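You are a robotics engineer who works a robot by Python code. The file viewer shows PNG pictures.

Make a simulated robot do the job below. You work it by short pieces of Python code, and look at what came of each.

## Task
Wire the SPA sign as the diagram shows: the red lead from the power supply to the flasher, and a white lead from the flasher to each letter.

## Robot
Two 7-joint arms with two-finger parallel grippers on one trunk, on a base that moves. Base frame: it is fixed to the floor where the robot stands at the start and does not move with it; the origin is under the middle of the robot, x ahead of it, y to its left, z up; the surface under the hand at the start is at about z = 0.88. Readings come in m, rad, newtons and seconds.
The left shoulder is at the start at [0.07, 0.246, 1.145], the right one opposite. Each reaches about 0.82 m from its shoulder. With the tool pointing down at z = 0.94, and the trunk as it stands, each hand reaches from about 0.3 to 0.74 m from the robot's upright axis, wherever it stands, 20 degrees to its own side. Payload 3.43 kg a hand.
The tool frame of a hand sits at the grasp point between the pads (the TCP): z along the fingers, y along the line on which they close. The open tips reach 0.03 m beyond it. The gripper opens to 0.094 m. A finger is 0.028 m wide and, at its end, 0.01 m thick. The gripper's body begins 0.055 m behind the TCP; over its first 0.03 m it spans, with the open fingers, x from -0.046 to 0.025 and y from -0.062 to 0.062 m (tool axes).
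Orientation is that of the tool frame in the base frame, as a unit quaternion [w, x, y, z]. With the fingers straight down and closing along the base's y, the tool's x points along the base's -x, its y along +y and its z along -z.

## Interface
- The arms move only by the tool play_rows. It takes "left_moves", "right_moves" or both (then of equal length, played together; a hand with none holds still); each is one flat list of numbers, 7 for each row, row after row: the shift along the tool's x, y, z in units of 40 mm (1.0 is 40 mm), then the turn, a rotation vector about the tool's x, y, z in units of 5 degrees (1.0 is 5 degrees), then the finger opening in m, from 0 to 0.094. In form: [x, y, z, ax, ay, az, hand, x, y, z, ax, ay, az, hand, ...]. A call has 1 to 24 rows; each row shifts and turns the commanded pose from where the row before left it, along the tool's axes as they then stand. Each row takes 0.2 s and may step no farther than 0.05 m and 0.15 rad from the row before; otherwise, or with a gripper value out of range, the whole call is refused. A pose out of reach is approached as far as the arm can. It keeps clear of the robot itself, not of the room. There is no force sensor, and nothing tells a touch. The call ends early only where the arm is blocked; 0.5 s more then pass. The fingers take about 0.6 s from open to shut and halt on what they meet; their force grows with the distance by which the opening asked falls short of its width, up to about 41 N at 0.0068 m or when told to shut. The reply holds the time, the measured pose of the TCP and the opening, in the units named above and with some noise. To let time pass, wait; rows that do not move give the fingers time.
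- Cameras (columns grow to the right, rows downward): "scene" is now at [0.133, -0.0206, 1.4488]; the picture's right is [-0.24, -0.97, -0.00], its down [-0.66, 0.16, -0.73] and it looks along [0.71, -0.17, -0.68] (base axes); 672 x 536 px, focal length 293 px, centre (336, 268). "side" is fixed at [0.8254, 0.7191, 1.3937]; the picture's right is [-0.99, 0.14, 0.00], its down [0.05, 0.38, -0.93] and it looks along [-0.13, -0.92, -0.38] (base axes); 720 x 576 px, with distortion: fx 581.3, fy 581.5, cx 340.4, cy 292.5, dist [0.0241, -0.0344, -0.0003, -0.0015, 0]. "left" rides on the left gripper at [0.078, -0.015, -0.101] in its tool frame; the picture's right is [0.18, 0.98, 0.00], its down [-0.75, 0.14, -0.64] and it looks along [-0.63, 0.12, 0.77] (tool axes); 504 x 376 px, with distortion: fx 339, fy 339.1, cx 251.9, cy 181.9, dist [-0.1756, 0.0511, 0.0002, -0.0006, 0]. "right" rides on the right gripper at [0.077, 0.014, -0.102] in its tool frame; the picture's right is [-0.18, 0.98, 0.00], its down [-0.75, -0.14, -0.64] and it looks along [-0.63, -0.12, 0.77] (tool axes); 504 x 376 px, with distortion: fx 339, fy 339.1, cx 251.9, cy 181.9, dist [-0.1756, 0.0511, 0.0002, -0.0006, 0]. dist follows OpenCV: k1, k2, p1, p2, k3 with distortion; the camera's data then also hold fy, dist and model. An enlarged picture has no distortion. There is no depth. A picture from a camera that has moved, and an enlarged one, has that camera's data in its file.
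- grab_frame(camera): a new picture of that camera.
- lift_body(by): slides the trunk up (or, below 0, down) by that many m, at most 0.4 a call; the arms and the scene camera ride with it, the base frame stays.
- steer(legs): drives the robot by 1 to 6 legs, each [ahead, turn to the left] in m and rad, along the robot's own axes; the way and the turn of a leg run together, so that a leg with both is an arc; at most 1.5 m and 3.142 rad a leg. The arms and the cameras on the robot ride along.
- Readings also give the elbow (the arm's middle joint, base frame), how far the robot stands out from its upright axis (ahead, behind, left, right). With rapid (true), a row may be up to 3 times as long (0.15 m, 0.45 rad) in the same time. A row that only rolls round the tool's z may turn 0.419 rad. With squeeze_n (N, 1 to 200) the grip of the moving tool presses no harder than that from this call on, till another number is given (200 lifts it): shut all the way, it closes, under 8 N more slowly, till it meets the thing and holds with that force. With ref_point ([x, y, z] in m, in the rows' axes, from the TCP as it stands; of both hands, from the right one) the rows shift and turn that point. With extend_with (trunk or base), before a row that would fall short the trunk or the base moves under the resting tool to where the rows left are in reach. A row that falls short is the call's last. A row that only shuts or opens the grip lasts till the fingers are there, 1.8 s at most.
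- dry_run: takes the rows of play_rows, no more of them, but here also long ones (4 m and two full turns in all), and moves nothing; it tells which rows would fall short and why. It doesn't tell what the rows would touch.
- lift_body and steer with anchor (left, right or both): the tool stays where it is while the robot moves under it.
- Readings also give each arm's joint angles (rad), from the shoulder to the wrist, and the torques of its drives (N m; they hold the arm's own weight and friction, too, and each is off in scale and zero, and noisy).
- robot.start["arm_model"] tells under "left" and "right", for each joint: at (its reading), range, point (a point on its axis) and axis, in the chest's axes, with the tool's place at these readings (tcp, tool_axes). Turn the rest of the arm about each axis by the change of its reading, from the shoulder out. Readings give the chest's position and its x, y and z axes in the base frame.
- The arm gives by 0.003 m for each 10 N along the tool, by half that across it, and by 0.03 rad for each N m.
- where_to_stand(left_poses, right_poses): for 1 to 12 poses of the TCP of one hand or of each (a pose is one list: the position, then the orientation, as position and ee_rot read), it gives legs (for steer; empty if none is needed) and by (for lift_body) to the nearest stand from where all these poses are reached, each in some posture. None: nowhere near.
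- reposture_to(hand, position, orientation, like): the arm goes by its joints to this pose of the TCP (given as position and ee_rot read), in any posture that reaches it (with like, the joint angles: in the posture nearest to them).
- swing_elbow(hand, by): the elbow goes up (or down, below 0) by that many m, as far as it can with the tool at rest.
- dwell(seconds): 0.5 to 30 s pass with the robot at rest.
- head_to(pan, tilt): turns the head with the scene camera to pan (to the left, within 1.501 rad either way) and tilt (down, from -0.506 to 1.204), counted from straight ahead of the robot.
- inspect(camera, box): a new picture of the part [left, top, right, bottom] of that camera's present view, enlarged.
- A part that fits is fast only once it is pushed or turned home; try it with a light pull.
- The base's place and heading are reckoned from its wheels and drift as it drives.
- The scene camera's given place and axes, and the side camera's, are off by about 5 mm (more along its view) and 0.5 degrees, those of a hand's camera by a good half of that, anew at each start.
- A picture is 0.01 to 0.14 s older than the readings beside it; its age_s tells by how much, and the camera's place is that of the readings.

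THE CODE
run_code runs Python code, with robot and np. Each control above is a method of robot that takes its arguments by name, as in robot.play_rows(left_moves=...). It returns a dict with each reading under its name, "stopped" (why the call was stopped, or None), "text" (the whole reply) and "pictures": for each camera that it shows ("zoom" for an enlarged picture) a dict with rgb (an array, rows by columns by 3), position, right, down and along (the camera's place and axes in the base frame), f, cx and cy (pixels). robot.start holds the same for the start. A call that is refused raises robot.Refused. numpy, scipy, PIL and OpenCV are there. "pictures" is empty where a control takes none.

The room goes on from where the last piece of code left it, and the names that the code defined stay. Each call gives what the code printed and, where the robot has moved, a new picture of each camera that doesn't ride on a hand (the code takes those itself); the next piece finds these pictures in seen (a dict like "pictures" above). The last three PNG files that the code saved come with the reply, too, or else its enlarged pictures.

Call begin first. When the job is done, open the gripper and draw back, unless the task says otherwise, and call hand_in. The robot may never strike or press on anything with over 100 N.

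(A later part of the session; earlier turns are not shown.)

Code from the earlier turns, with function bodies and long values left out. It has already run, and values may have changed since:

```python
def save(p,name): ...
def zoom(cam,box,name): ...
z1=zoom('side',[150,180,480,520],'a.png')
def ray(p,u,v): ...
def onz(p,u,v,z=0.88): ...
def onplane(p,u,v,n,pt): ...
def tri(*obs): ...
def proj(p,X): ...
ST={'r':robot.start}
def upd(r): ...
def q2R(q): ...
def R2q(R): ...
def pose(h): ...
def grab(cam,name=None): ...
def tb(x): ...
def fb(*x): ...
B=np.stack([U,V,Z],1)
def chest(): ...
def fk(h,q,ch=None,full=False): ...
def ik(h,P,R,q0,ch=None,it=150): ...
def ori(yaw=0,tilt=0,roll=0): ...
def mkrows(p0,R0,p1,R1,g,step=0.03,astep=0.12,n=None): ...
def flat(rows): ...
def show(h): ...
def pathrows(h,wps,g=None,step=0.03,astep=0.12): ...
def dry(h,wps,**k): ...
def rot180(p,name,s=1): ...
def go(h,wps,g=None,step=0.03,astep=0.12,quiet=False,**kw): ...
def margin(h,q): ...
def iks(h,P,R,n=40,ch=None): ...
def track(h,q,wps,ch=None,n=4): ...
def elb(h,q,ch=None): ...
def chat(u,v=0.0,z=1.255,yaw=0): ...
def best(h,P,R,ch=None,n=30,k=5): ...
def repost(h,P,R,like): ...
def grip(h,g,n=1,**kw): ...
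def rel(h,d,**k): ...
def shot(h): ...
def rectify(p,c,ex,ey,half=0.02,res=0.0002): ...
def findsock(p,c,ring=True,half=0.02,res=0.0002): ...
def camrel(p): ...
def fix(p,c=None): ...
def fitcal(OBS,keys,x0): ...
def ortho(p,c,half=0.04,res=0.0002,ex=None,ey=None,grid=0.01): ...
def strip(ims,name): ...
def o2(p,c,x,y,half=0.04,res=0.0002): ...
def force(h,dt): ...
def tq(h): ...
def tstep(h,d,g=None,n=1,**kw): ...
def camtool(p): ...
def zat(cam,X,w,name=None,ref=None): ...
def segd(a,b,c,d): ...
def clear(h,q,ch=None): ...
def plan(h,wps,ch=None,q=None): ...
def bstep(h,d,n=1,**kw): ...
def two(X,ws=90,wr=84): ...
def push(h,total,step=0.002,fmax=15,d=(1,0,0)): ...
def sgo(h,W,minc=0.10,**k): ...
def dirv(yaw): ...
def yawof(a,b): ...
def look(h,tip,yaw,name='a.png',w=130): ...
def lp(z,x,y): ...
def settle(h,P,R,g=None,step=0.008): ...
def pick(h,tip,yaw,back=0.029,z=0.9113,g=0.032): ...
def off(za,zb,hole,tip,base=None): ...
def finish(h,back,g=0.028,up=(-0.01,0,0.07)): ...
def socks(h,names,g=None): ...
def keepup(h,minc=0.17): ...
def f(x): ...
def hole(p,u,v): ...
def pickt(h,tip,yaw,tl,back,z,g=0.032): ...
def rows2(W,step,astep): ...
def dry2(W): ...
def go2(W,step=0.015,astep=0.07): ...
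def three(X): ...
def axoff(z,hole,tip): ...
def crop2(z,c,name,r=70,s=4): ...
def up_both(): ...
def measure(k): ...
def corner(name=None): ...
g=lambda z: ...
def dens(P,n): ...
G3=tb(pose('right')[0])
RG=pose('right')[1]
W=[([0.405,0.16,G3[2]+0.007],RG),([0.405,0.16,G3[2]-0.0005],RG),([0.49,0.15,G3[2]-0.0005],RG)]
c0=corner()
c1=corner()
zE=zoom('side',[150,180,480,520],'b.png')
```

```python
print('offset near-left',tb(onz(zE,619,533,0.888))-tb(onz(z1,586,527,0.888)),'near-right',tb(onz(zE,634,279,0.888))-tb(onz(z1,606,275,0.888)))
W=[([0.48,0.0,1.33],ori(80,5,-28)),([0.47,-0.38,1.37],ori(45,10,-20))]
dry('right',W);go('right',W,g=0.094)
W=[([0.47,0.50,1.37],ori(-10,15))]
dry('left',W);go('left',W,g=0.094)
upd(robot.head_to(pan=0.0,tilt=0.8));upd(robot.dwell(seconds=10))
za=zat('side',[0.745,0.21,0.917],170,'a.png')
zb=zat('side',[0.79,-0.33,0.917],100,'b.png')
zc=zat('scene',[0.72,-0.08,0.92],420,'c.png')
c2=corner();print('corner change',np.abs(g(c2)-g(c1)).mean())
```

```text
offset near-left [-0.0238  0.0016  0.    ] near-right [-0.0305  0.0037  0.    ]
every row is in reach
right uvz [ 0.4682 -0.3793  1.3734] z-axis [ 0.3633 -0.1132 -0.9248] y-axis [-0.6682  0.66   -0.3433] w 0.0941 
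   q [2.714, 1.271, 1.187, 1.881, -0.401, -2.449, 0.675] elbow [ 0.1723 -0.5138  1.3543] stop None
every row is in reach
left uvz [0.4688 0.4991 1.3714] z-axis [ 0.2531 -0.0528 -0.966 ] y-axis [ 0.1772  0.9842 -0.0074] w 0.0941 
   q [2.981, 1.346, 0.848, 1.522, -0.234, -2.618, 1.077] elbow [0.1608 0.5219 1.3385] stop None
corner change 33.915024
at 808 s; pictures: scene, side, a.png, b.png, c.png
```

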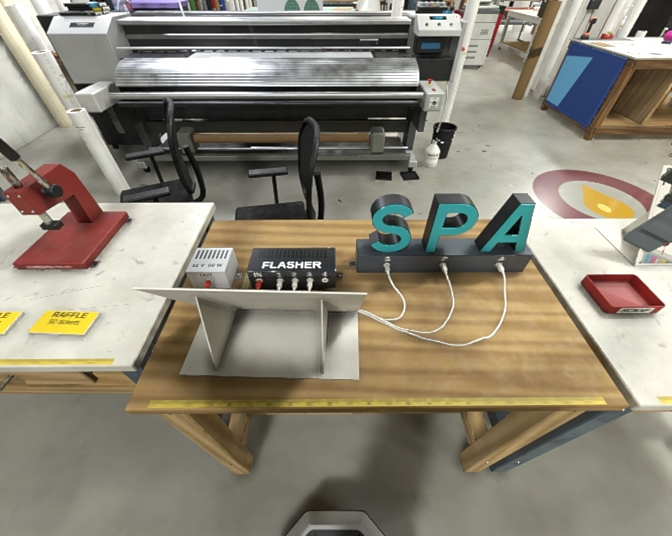

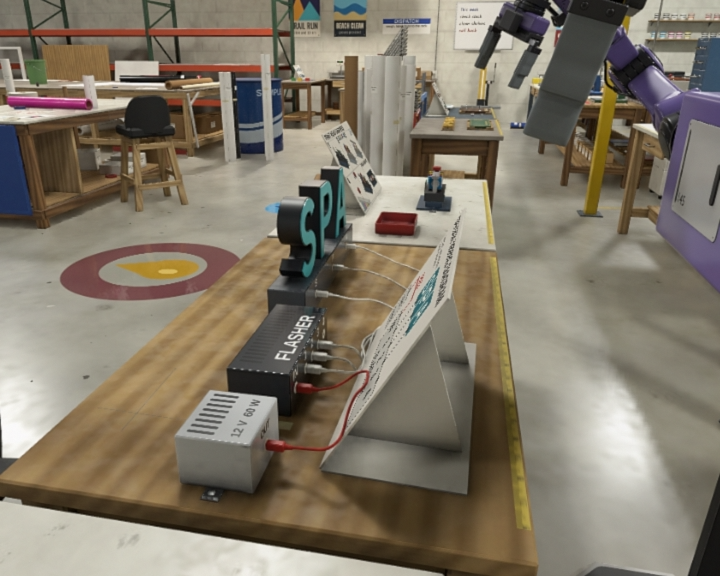

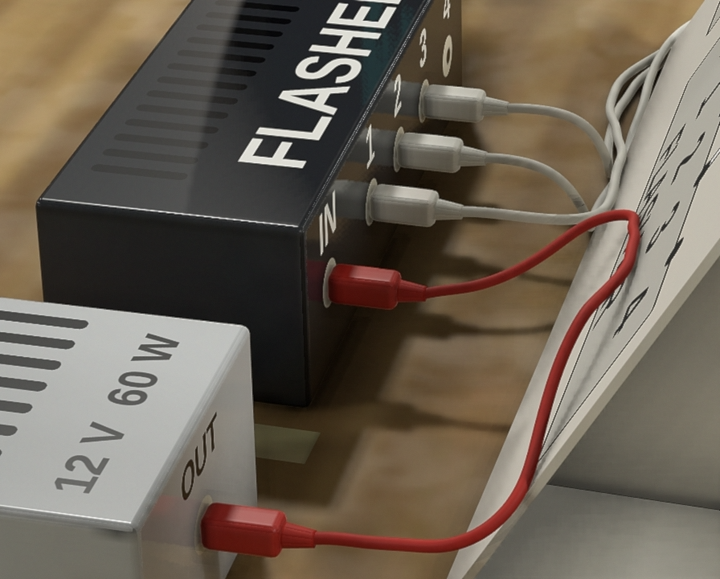

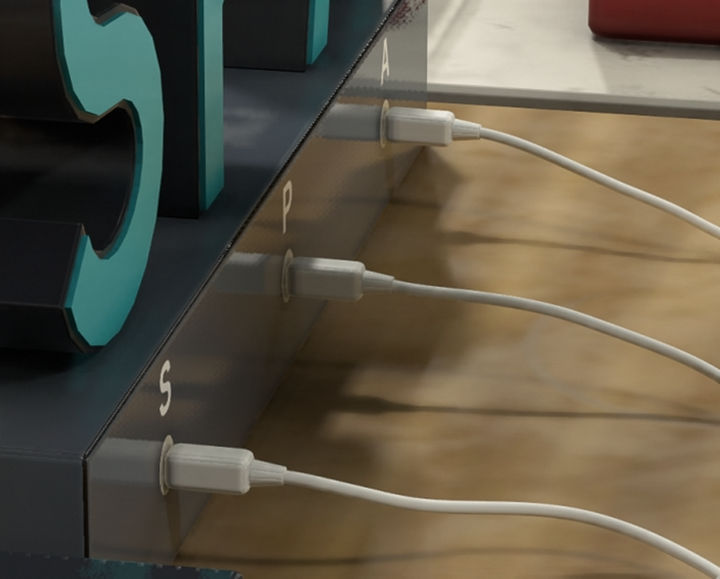

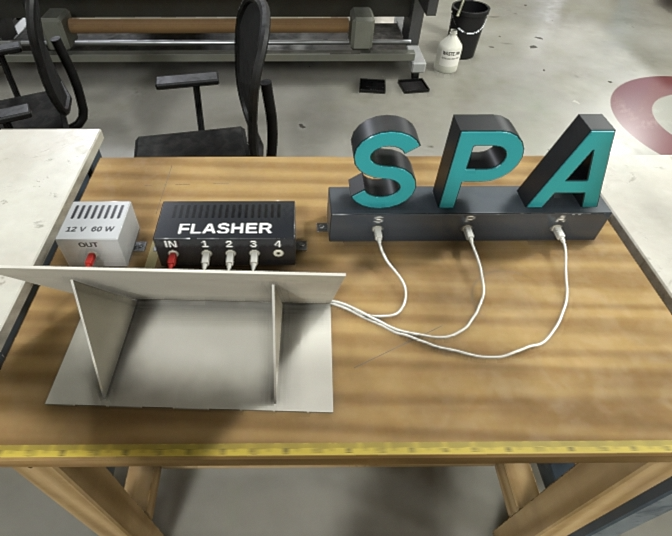

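```python
from PIL import Image
r1 = robot.grab_frame(camera="side")
r2 = robot.grab_frame(camera="scene")
Image.fromarray(r1["pictures"]["side"]["rgb"]).save("fin_side.png")
Image.fromarray(r2["pictures"]["scene"]["rgb"]).save("fin_scene.png")
print(r2["text"][:1500])
```

```text
taken
at 808 s; pictures: fin_side.png, fin_scene.png
```

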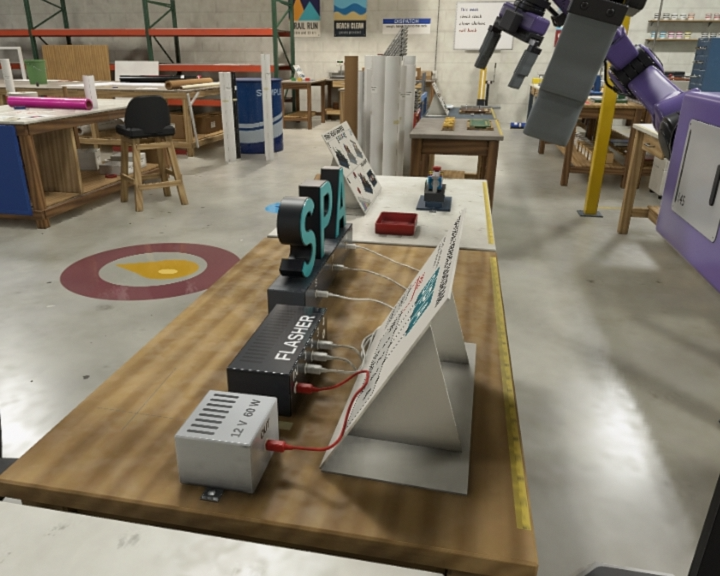

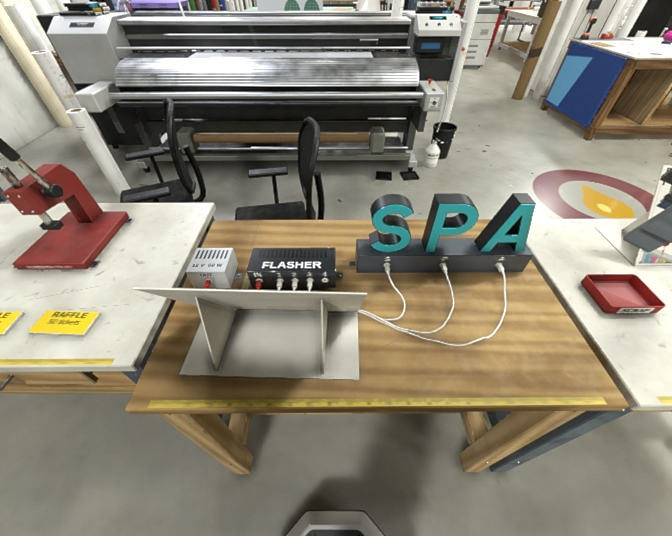

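Request:
hand_in()

```text
Handed in.
```

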